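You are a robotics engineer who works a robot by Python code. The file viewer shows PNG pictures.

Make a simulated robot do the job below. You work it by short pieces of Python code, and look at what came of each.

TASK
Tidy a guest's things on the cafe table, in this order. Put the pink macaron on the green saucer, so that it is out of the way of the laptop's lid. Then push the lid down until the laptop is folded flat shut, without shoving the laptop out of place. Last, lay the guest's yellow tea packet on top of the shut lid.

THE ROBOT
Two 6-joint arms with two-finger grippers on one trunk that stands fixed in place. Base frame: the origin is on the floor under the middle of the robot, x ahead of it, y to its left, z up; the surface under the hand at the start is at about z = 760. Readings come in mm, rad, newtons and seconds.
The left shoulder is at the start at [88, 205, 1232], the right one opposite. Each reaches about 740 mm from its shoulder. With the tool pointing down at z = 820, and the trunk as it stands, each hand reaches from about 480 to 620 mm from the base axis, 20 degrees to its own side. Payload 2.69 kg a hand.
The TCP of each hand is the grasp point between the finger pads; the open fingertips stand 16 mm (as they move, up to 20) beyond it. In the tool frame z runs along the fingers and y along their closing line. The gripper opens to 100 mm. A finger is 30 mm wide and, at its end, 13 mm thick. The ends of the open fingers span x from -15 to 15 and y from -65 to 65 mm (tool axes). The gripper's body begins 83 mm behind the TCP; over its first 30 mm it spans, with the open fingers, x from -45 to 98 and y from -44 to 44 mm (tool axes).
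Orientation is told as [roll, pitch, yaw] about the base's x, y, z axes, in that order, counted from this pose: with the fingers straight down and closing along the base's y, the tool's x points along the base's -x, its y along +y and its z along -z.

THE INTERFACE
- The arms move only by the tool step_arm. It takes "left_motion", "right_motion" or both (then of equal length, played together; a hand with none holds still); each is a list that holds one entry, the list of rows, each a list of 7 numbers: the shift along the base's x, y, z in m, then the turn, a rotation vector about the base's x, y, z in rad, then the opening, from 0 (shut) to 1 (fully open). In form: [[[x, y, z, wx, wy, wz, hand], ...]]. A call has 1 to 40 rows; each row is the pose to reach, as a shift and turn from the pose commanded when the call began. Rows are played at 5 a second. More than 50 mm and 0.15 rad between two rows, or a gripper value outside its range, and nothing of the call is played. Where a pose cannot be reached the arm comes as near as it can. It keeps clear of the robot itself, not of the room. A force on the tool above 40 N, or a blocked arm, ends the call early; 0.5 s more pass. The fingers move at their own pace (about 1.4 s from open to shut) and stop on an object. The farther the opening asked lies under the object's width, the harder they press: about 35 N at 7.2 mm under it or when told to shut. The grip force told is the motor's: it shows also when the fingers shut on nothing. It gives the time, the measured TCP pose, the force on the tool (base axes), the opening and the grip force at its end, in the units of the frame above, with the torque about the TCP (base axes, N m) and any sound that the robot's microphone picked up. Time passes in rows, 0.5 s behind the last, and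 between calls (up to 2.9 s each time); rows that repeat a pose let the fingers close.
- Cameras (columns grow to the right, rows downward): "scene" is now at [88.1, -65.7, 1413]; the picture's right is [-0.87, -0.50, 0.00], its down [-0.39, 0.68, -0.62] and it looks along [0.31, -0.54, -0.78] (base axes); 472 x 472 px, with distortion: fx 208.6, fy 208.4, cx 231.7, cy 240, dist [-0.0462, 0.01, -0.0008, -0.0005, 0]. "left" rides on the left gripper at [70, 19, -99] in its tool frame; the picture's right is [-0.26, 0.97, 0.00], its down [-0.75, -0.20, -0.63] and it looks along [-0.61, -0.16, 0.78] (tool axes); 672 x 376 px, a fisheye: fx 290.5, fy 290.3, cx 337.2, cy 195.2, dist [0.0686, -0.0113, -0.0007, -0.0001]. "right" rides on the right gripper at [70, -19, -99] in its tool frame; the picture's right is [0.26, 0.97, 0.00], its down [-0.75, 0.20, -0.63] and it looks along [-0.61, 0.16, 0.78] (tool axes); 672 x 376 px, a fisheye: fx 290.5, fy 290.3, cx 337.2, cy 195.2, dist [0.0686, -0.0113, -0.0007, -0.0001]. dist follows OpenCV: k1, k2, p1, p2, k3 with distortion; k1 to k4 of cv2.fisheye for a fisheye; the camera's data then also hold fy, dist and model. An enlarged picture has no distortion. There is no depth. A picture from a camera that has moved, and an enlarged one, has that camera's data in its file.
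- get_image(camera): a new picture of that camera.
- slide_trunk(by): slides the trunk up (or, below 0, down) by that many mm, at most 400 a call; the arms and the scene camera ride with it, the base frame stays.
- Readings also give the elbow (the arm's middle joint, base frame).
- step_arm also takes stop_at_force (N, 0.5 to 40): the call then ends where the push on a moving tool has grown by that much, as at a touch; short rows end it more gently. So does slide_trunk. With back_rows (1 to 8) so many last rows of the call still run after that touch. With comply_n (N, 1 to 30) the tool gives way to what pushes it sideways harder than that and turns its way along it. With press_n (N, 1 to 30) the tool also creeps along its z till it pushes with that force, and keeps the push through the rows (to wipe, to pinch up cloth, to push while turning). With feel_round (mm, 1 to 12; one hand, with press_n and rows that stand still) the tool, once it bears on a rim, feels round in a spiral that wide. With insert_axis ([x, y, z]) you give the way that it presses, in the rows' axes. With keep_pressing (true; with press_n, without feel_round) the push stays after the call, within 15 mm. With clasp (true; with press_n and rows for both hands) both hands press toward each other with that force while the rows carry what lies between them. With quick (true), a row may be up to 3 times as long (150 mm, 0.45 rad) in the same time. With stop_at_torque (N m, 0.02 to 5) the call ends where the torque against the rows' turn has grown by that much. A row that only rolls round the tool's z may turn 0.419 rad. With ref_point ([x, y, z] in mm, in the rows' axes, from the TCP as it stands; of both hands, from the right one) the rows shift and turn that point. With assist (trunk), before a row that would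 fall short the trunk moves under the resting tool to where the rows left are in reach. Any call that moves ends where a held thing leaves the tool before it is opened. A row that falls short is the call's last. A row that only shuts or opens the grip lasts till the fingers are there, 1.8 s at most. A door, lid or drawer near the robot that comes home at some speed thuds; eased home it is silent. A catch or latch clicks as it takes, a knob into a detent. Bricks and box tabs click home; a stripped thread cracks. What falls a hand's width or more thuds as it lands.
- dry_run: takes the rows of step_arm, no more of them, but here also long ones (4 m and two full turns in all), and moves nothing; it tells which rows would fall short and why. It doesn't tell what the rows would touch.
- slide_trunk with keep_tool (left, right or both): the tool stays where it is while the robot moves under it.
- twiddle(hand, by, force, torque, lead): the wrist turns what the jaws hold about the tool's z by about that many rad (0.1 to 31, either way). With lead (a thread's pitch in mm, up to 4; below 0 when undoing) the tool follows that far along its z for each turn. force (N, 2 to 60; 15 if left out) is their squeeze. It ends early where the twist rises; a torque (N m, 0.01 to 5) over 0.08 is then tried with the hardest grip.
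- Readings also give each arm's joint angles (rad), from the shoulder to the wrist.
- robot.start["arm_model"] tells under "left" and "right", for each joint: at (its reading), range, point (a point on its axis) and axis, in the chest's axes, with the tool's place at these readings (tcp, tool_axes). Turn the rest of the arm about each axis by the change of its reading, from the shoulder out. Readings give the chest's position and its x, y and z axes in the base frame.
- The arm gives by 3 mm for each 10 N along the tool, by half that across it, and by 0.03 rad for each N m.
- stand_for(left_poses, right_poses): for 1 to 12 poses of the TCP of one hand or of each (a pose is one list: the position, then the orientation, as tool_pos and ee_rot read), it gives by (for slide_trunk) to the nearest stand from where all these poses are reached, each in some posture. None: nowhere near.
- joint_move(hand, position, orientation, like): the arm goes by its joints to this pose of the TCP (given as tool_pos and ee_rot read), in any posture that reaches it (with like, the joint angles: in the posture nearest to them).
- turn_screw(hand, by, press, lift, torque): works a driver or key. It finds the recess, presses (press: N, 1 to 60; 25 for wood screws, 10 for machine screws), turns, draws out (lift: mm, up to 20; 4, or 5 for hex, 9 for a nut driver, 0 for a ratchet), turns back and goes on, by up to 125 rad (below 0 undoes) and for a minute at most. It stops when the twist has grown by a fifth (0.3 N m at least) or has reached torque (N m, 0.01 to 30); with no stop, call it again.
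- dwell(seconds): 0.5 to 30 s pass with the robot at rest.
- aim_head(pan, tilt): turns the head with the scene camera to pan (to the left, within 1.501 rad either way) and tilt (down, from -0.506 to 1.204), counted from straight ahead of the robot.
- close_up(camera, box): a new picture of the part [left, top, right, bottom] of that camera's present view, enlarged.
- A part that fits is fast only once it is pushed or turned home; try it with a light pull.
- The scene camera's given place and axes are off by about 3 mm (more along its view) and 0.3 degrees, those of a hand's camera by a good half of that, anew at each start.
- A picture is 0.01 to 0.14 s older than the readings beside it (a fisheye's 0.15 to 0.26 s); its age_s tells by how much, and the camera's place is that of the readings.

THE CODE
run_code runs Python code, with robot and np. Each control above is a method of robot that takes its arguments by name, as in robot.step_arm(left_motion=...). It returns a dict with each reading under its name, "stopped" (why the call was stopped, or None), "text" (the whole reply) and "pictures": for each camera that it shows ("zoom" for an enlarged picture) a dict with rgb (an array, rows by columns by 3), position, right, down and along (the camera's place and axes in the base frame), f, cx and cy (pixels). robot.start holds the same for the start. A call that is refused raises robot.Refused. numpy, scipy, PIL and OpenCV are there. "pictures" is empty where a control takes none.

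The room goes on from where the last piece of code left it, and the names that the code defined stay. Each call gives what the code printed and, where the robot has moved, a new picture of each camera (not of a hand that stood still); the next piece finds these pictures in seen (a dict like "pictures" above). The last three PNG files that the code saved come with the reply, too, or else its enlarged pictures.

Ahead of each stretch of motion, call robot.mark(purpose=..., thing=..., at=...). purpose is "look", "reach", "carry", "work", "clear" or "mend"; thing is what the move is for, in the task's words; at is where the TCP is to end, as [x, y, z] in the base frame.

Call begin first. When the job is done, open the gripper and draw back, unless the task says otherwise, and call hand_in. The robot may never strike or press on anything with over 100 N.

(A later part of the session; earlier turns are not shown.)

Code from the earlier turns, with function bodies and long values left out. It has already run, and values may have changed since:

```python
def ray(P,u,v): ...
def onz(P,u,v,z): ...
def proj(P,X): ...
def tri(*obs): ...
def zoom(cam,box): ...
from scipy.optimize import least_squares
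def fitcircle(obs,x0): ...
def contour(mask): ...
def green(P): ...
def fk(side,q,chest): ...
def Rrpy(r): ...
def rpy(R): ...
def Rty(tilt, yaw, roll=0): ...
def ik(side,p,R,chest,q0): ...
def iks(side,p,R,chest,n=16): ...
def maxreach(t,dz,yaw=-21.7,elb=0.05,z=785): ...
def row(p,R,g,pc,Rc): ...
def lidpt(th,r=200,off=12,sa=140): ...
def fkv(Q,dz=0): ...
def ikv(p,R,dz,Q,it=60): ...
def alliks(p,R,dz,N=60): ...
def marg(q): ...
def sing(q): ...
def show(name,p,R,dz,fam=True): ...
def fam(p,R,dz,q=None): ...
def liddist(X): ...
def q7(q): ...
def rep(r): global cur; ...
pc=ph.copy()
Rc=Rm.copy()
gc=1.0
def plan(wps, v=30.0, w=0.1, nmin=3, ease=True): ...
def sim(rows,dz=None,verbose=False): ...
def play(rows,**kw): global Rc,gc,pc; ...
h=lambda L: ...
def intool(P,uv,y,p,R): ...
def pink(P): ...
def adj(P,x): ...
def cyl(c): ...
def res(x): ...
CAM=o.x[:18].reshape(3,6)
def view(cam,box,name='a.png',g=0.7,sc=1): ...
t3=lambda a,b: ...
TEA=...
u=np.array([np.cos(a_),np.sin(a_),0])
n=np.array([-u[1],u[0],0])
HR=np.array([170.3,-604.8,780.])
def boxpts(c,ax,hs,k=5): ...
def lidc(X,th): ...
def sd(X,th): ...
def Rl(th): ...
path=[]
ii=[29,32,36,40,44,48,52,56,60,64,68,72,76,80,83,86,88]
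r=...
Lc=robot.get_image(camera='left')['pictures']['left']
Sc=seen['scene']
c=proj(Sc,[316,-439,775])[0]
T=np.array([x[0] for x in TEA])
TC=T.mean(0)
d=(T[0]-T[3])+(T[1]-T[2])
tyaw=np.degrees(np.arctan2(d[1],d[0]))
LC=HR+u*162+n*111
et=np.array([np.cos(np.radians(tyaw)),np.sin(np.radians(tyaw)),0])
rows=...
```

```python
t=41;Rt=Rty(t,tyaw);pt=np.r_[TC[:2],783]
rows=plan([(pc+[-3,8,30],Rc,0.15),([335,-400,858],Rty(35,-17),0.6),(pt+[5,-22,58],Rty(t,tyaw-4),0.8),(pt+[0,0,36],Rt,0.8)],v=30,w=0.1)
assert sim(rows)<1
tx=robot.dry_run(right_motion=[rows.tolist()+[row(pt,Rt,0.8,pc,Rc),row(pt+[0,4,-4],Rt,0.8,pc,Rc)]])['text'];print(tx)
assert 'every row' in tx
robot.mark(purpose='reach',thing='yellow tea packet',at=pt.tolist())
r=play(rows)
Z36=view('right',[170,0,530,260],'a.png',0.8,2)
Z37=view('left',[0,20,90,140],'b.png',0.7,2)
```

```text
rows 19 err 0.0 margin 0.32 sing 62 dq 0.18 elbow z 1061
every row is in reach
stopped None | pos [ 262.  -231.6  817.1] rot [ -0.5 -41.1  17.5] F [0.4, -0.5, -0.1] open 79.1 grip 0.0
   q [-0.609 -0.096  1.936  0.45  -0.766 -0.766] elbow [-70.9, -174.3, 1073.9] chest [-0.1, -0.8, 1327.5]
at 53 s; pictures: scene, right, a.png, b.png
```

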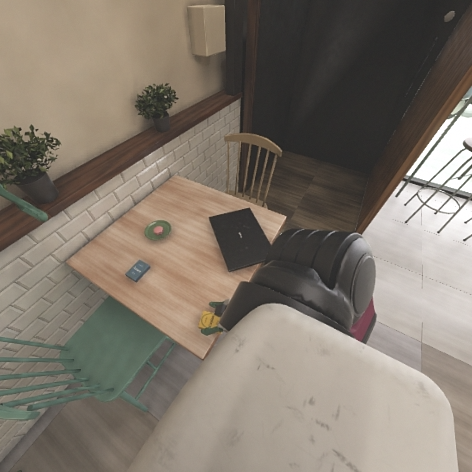

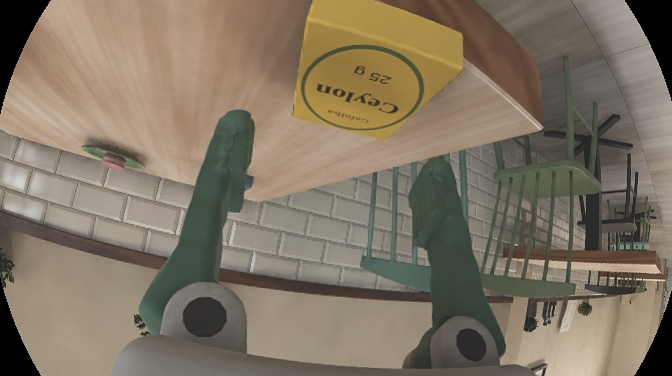

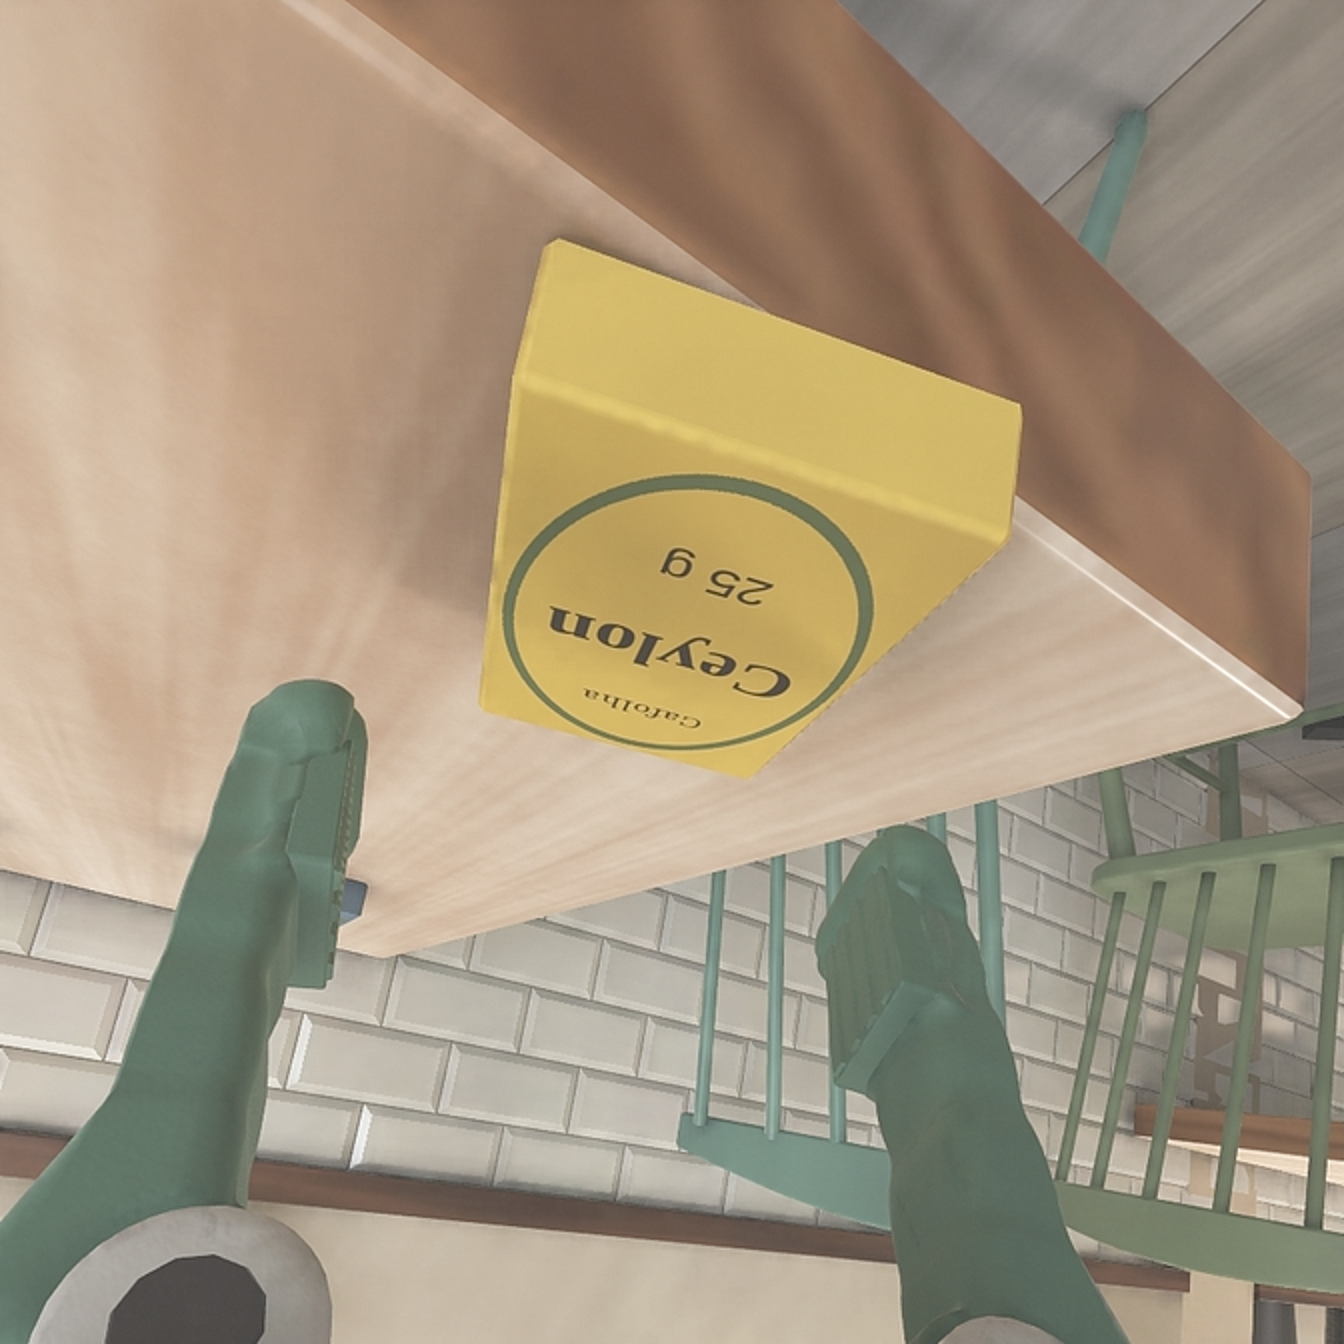

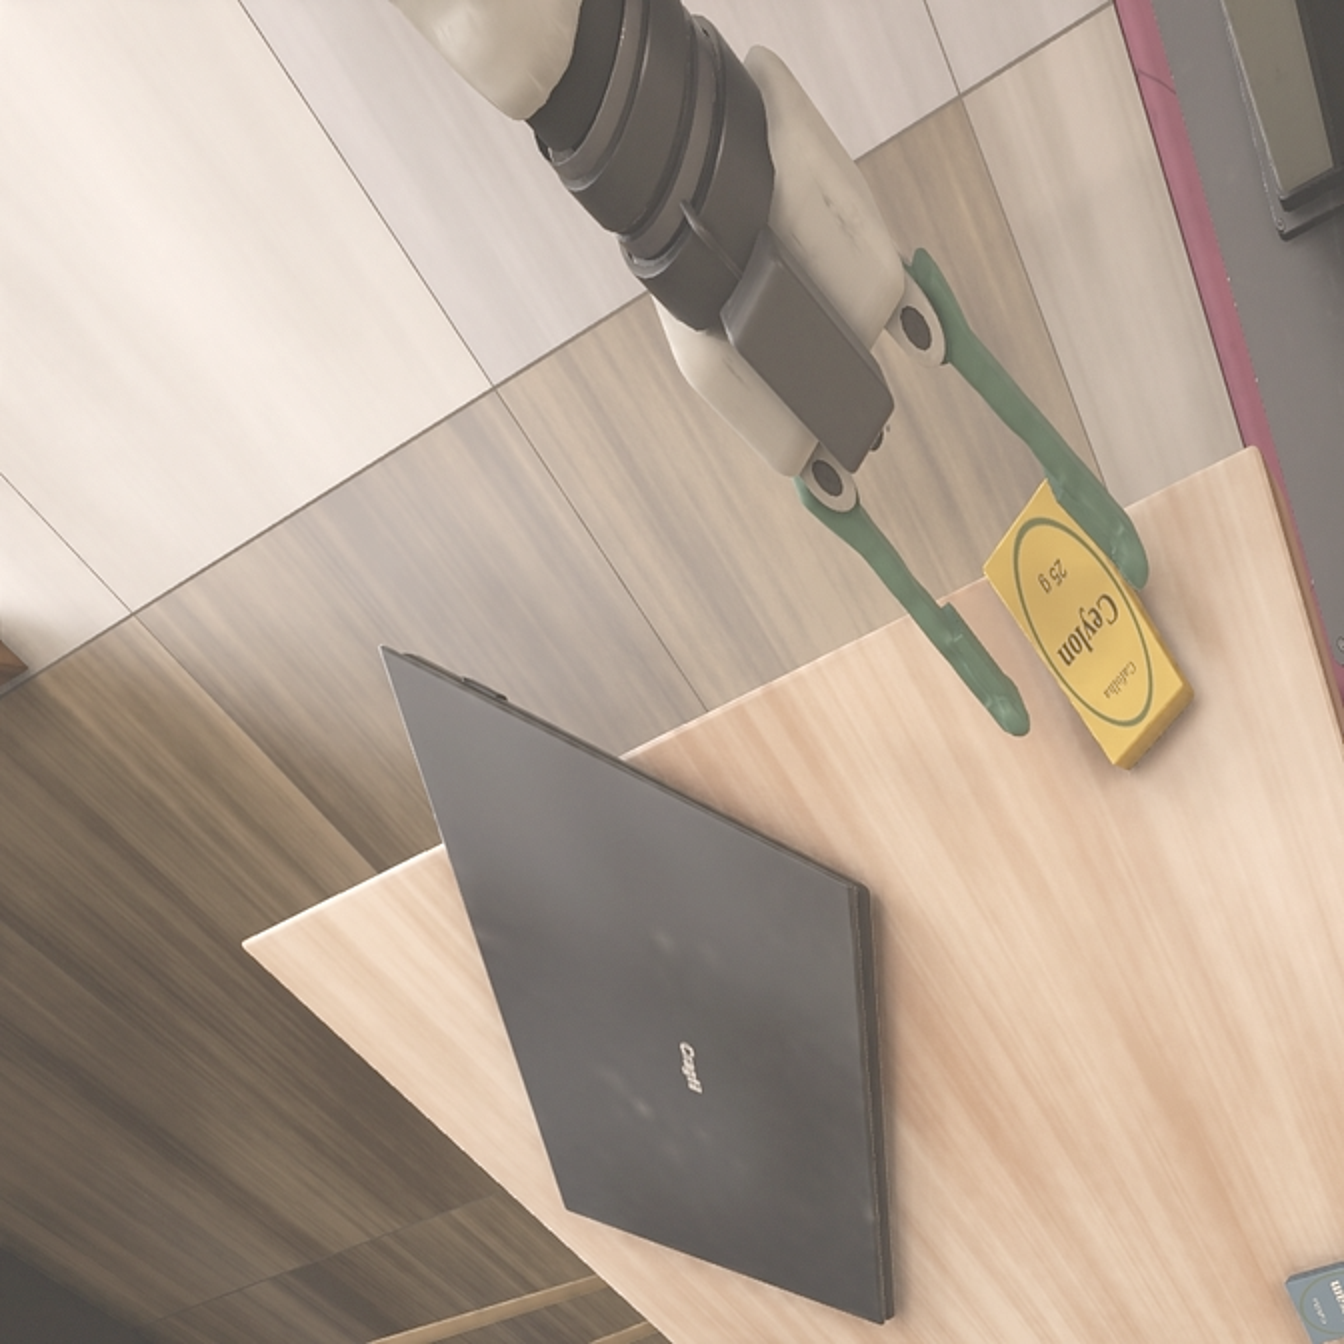

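```python
A36=adj(Z36,CAM[0])
top=h([(481,708),(749,778),(1006,541),(520,378)]);bot=h([(1021,405),(553,240)])
def rs(x):
    d=np.array([np.cos(x[2]),np.sin(x[2]),0]);w=np.array([-d[1],d[0],0]);c=np.r_[x[:2],x[3]]
    Cn=np.array([c+d*x[5]*a+w*x[6]*b for a,b in [(1,-1),(1,1),(-1,1),(-1,-1)]]);B=Cn[2:].copy();B[:,2]=x[4]
    return np.r_[(proj(A36,Cn)-top).ravel()/2,(proj(A36,B)-bot).ravel()/2,(Cn-T).ravel()/2]
o=least_squares(rs,[*TC[:2],np.radians(tyaw),779,760,42,29]);print(o.x,np.degrees(o.x[2]),np.abs(o.fun).max());TF=o.x
Z38=view('scene',[200,200,280,280],'b.png',0.6,2)
```

```text
[ 259.773 -227.103    0.293  778.17   760.257   41.696   28.512] 16.794763108266046 2.4290519165944886
at 53 s; pictures: b.png
```

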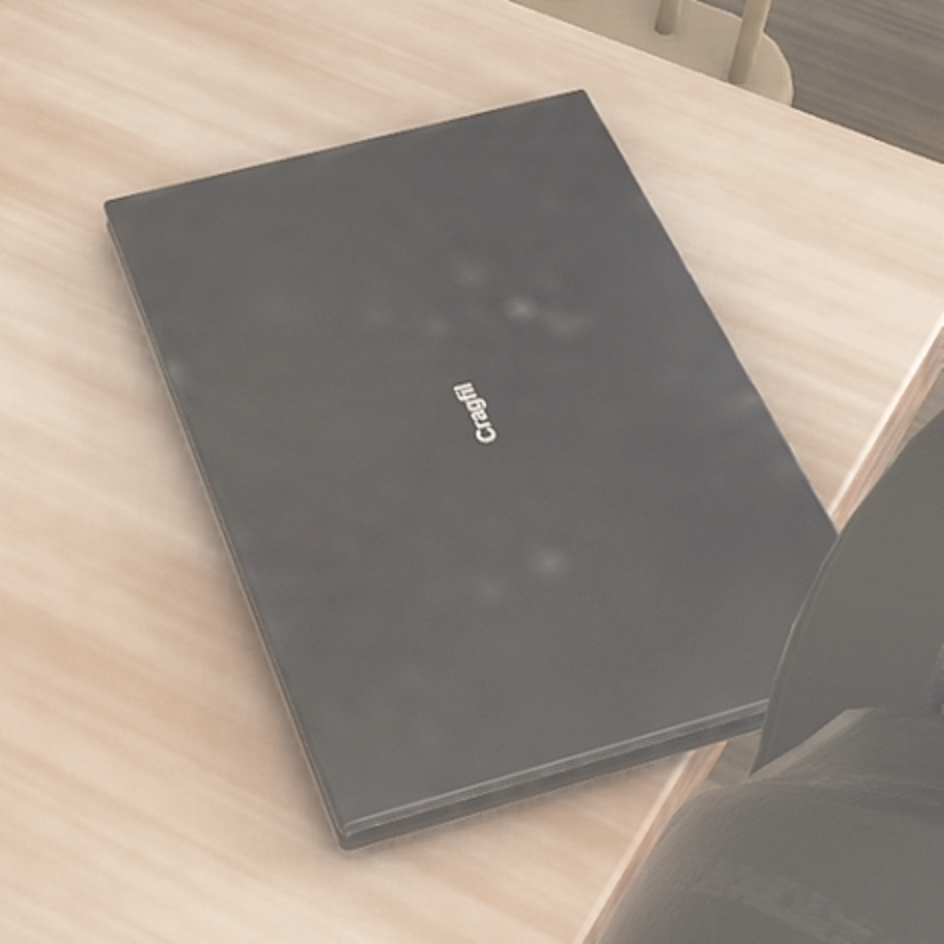

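```python
Rt=Rty(41,16.9);pt=np.array([260.,-227,783.5])
rows=plan([(pt,Rt,0.70)],v=10)
assert sim(rows)<1
tx=robot.dry_run(right_motion=[rows.tolist()])['text'];print(tx)
assert 'every row' in tx
robot.mark(purpose='reach',thing='yellow tea packet',at=pt.tolist())
r=play(rows,stop_at_force=3)
if not r['stopped']:
    r=play([row(pc,Rc,0.515,pc,Rc)])
Z39=view('right',[200,40,500,260],'a.png',0.8,1)
```

```text
rows 5 err 0.0 margin 0.32 sing 66 dq 0.05 elbow z 1069
every row is in reach
stopped None | pos [ 259.5 -228.   782.3] rot [ -0.4 -41.   16.8] F [0.3, -0.3, -0.5] open 70.5 grip 0.0
   q [-0.565 -0.087  1.766  0.494 -0.641 -0.817] elbow [-58.7, -177.7, 1068.1] chest [-0.1, -0.8, 1327.5]
stopped None | pos [ 259.5 -228.1  782.1] rot [ -0.5 -40.9  16.8] F [0.6, 0.0, -0.2] open 58.6 grip 26.6
   q [-0.564 -0.087  1.765  0.494 -0.641 -0.817] elbow [-58.7, -177.7, 1068.1] chest [-0.2, -0.7, 1327.5]
at 57 s; pictures: scene, right, a.png
```

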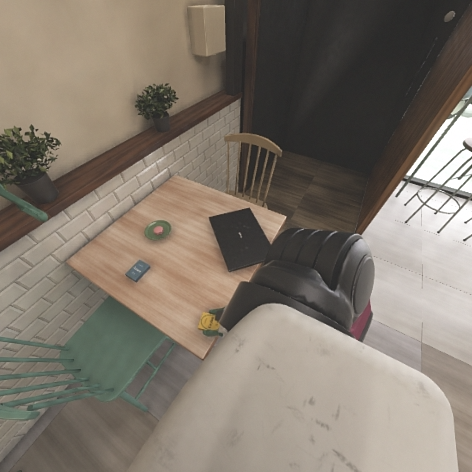

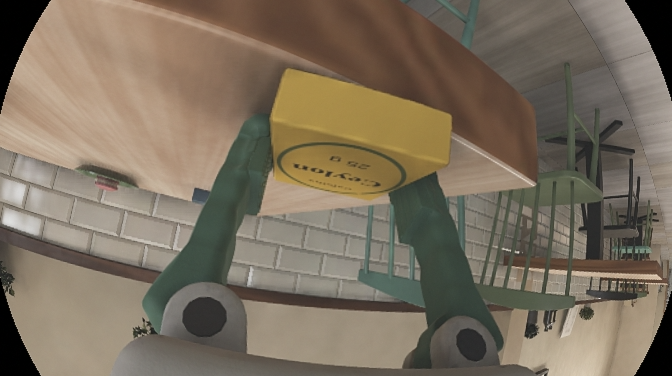

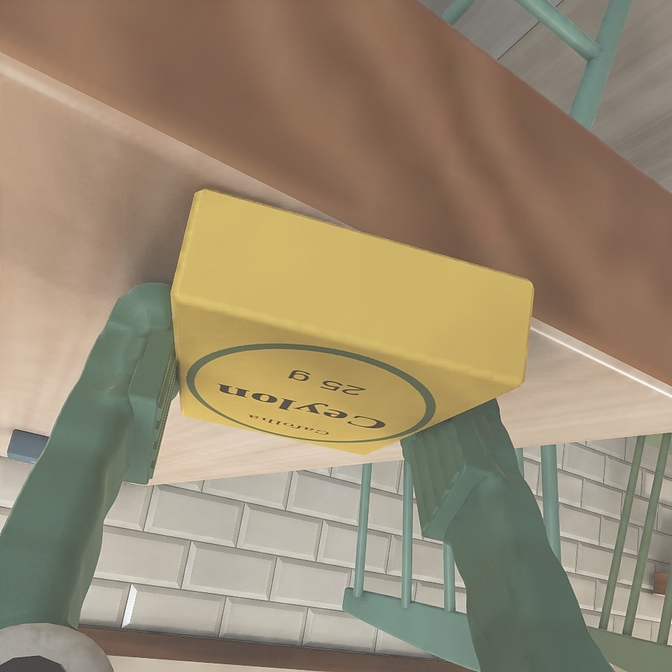

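```python
Rp=Rty(41,-41);pl=np.r_[LC[:2],0]-np.array([0.57,-0.82,0])*14
rows=plan([(pc+[2,-6,32],Rty(41,15),gc),([300,-390,858],Rty(41,-18),gc),(pl+[-10,30,842],Rty(41,-40),gc),(pl+[0,0,815],Rp,gc)],v=28,w=0.09)
assert sim(rows)<1
tx=robot.dry_run(right_motion=[rows.tolist()+[row(pl+[0,0,798],Rp,gc,pc,Rc)]])['text'];print(tx)
assert 'every row' in tx
robot.mark(purpose='carry',thing='yellow tea packet',at=(pl+[0,0,804]).tolist())
r=play(rows)
Z40=view('right',[200,40,500,260],'a.png',0.8,1)
```

```text
rows 21 err 0.0 margin 0.30 sing 34 dq 0.21 elbow z 1069
every row is in reach
stopped None | pos [ 357.5 -615.   812.5] rot [ -0.1 -41.  -41.2] F [-0.1, -0.2, -0.4] open 58.6 grip 26.5
   q [ 0.04   0.597  0.799  0.222 -0.332  0.675] elbow [110.3, -372.1, 1091.2] chest [0.0, -1.1, 1327.5]
at 61 s; pictures: scene, right, a.png
```

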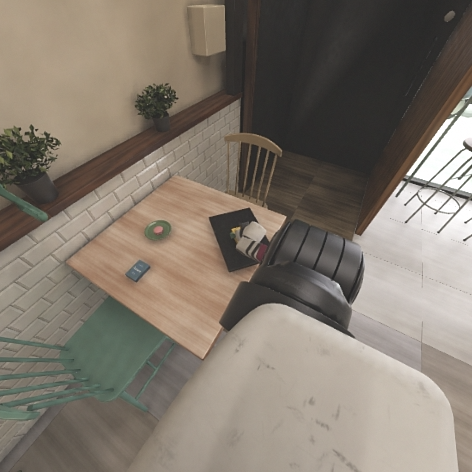

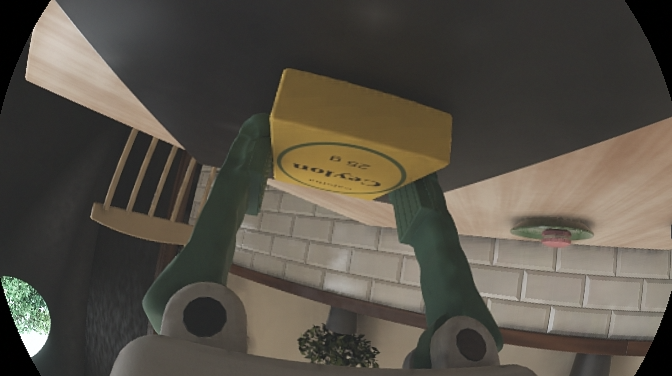

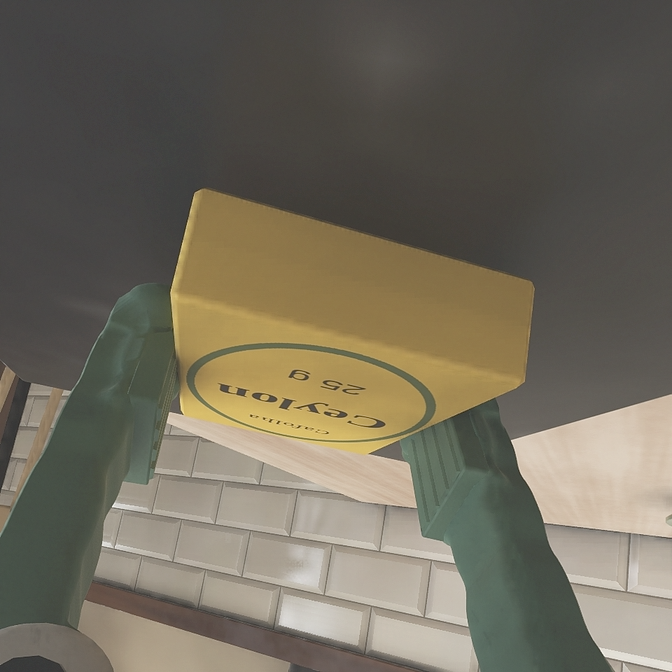

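```python
r=play([row(pc-[0,0,d],Rc,gc,pc,Rc) for d in (3,6,8,10,11.5,13,14.5,16)],stop_at_force=2.5)
if r['stopped'] and r['right_tool_pos'][2]<808:
    pend=pc-u*45+n*15+[0,0,125]
    rows=plan([(pc+[0,0,35]-u*3,Rc,0.9),(pend,Rc,1.0)],v=24)
    rows[:,6]=np.linspace(0.84,1,len(rows))
    rows=np.array([row(pc,Rc,g,pc,Rc) for g in (0.64,0.74,0.8)]+rows.tolist())
    assert sim(rows)<1
    robot.mark(purpose='clear',thing='yellow tea packet',at=pend.tolist())
    r=play([row(pc,Rc,0.76,pc,Rc)])
    r=play(rows[3:])
Z41=view('left',[0,20,90,140],'a.png',0.7,2)
```

```text
stopped stopped in row 6 (right hand): the force on the tool changed by as much as was asked; the commanded pose now lies on the row's line, as far along as the tool got | pos [ 356.9 -616.5  805. ] rot [ -0.2 -40.9 -41.1] F [0.5, -0.5, 1.7] open 58.6 grip 26.9
   q [ 0.077  0.586  0.714  0.241 -0.283  0.641] elbow [122.8, -371.8, 1090.5] chest [-0.1, -0.8, 1327.5]
rows 11 err 0.0 margin 0.66 sing 28 dq 0.16 elbow z 1092
stopped None | pos [ 357.  -616.6  804.7] rot [ -0.2 -40.9 -41. ] F [0.0, -0.4, -0.7] open 76.3 grip 0.0
   q [ 0.079  0.586  0.712  0.243 -0.281  0.639] elbow [120.5, -366.4, 1092.6] chest [-0.1, -0.9, 1327.5]
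stopped None | pos [ 333.3 -575.   931.7] rot [ -0.3 -40.9 -41.1] F [0.8, -0.9, -0.5] open 99.9 grip 0.1
   q [-0.349  0.792  1.682  0.175 -0.829  1.004] elbow [1.8, -415.2, 1132.8] chest [-0.3, -0.8, 1327.5]
at 66 s; pictures: scene, right, a.png
```

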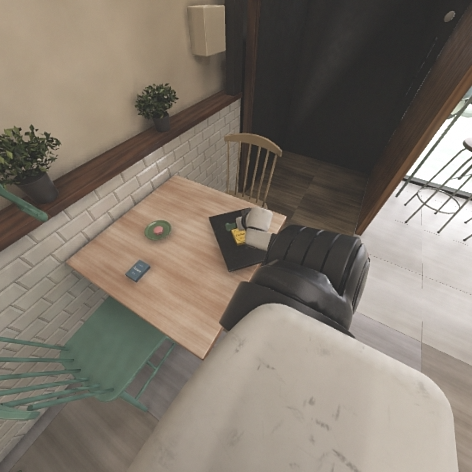

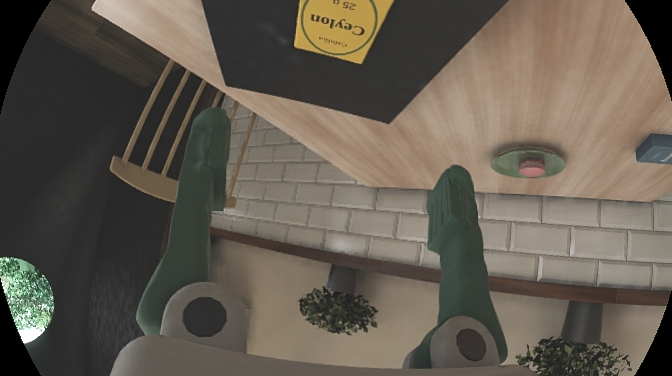

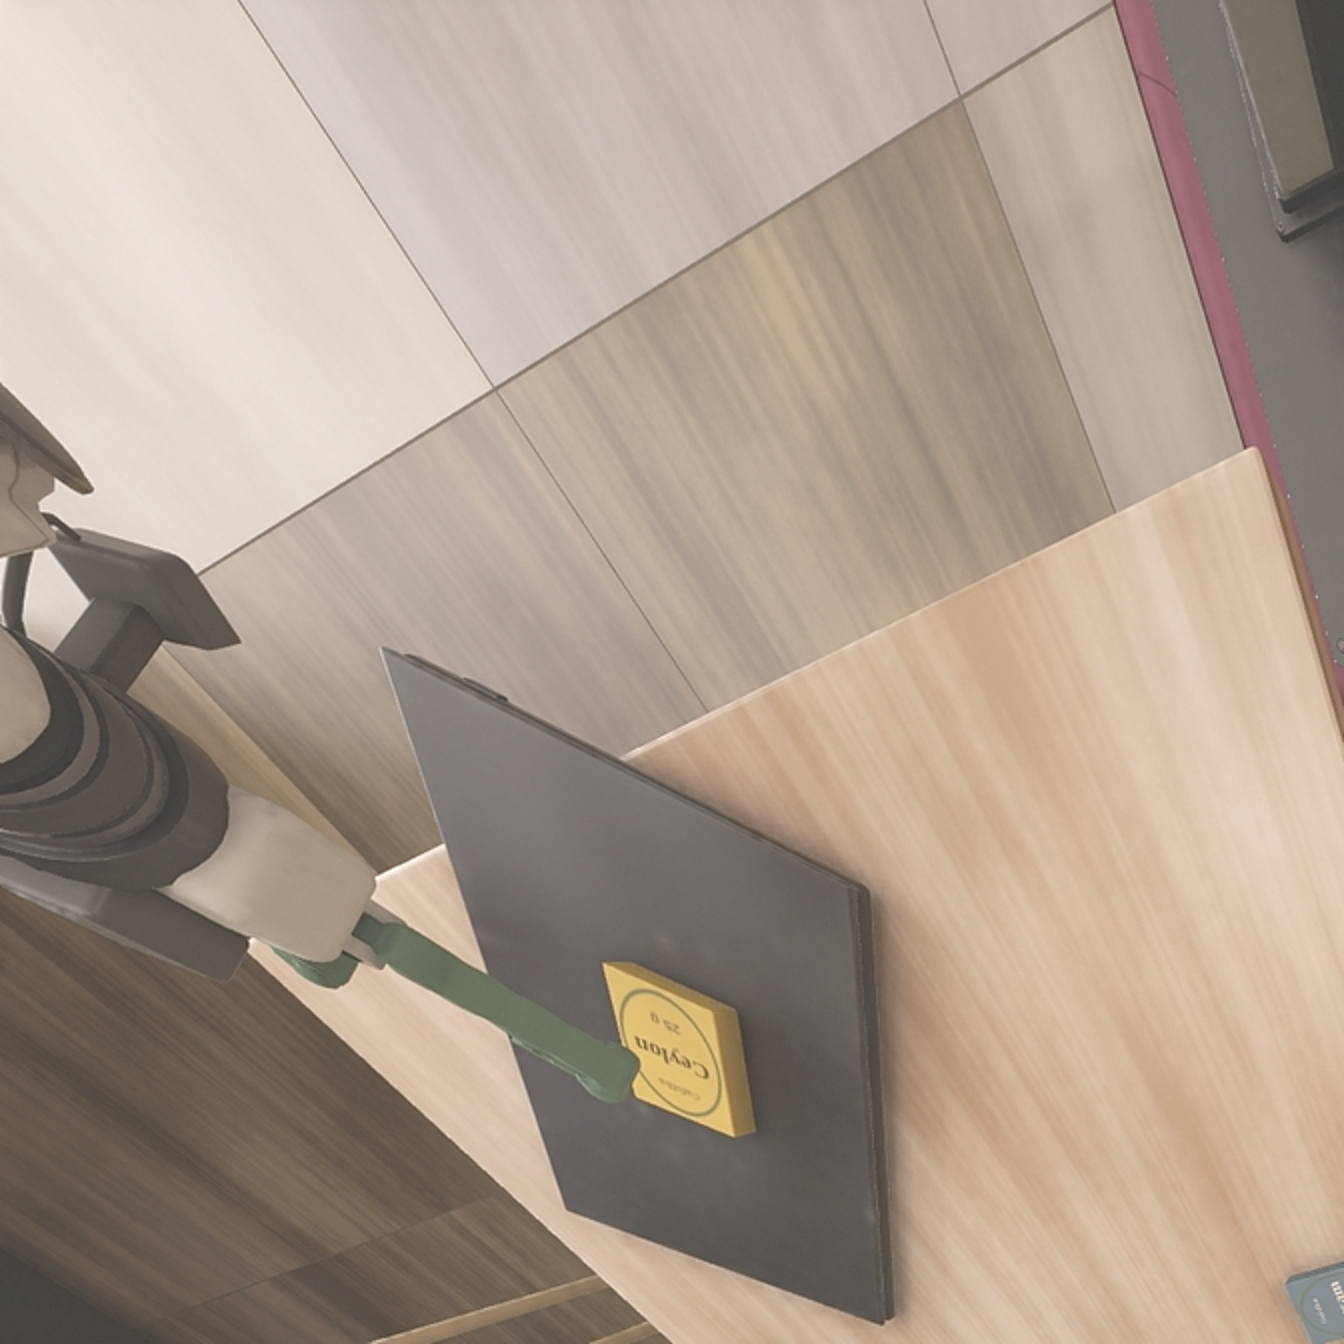

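```python
Z42=view('right',[480,120,580,205],'a.png',0.9,1)
Z43=view('scene',[200,200,280,280],'b.png',0.6,2)
```

```text
at 66 s; pictures: a.png, b.png
```

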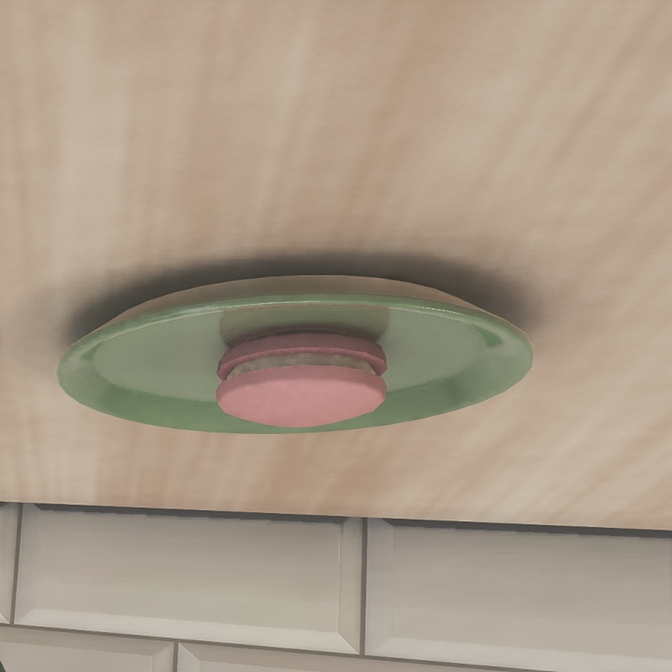

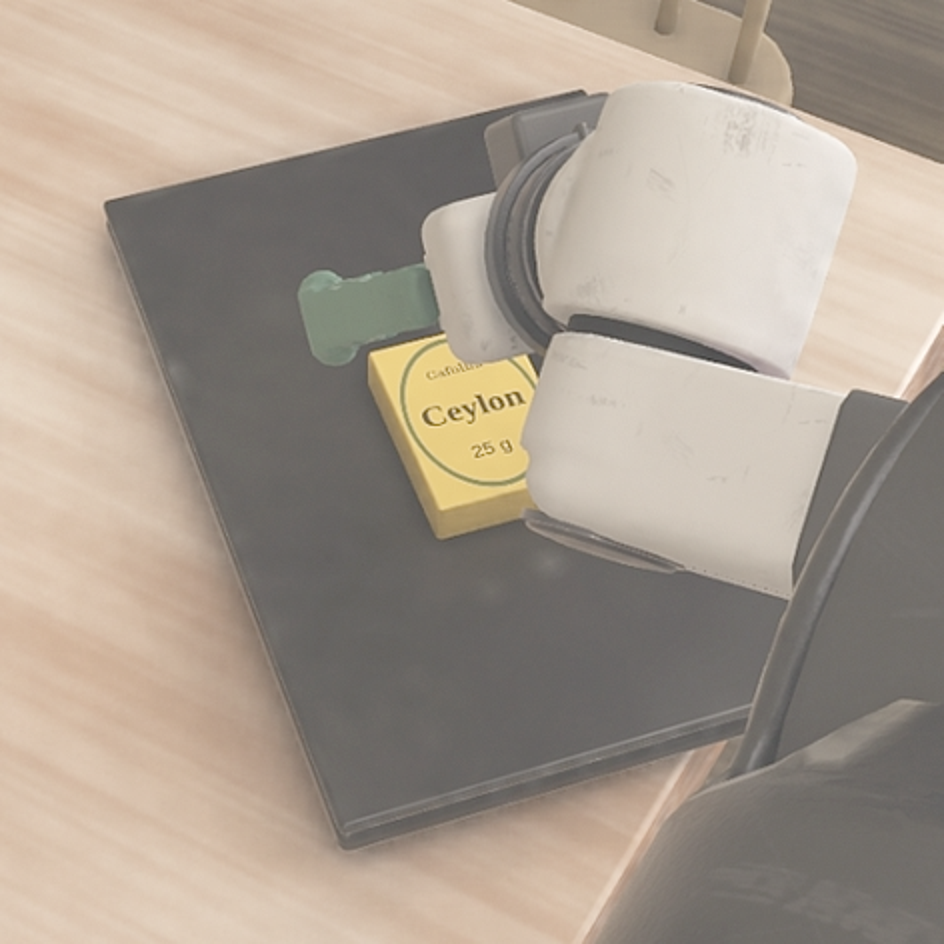

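Request:
hand_in()

```text
Handed in.
```

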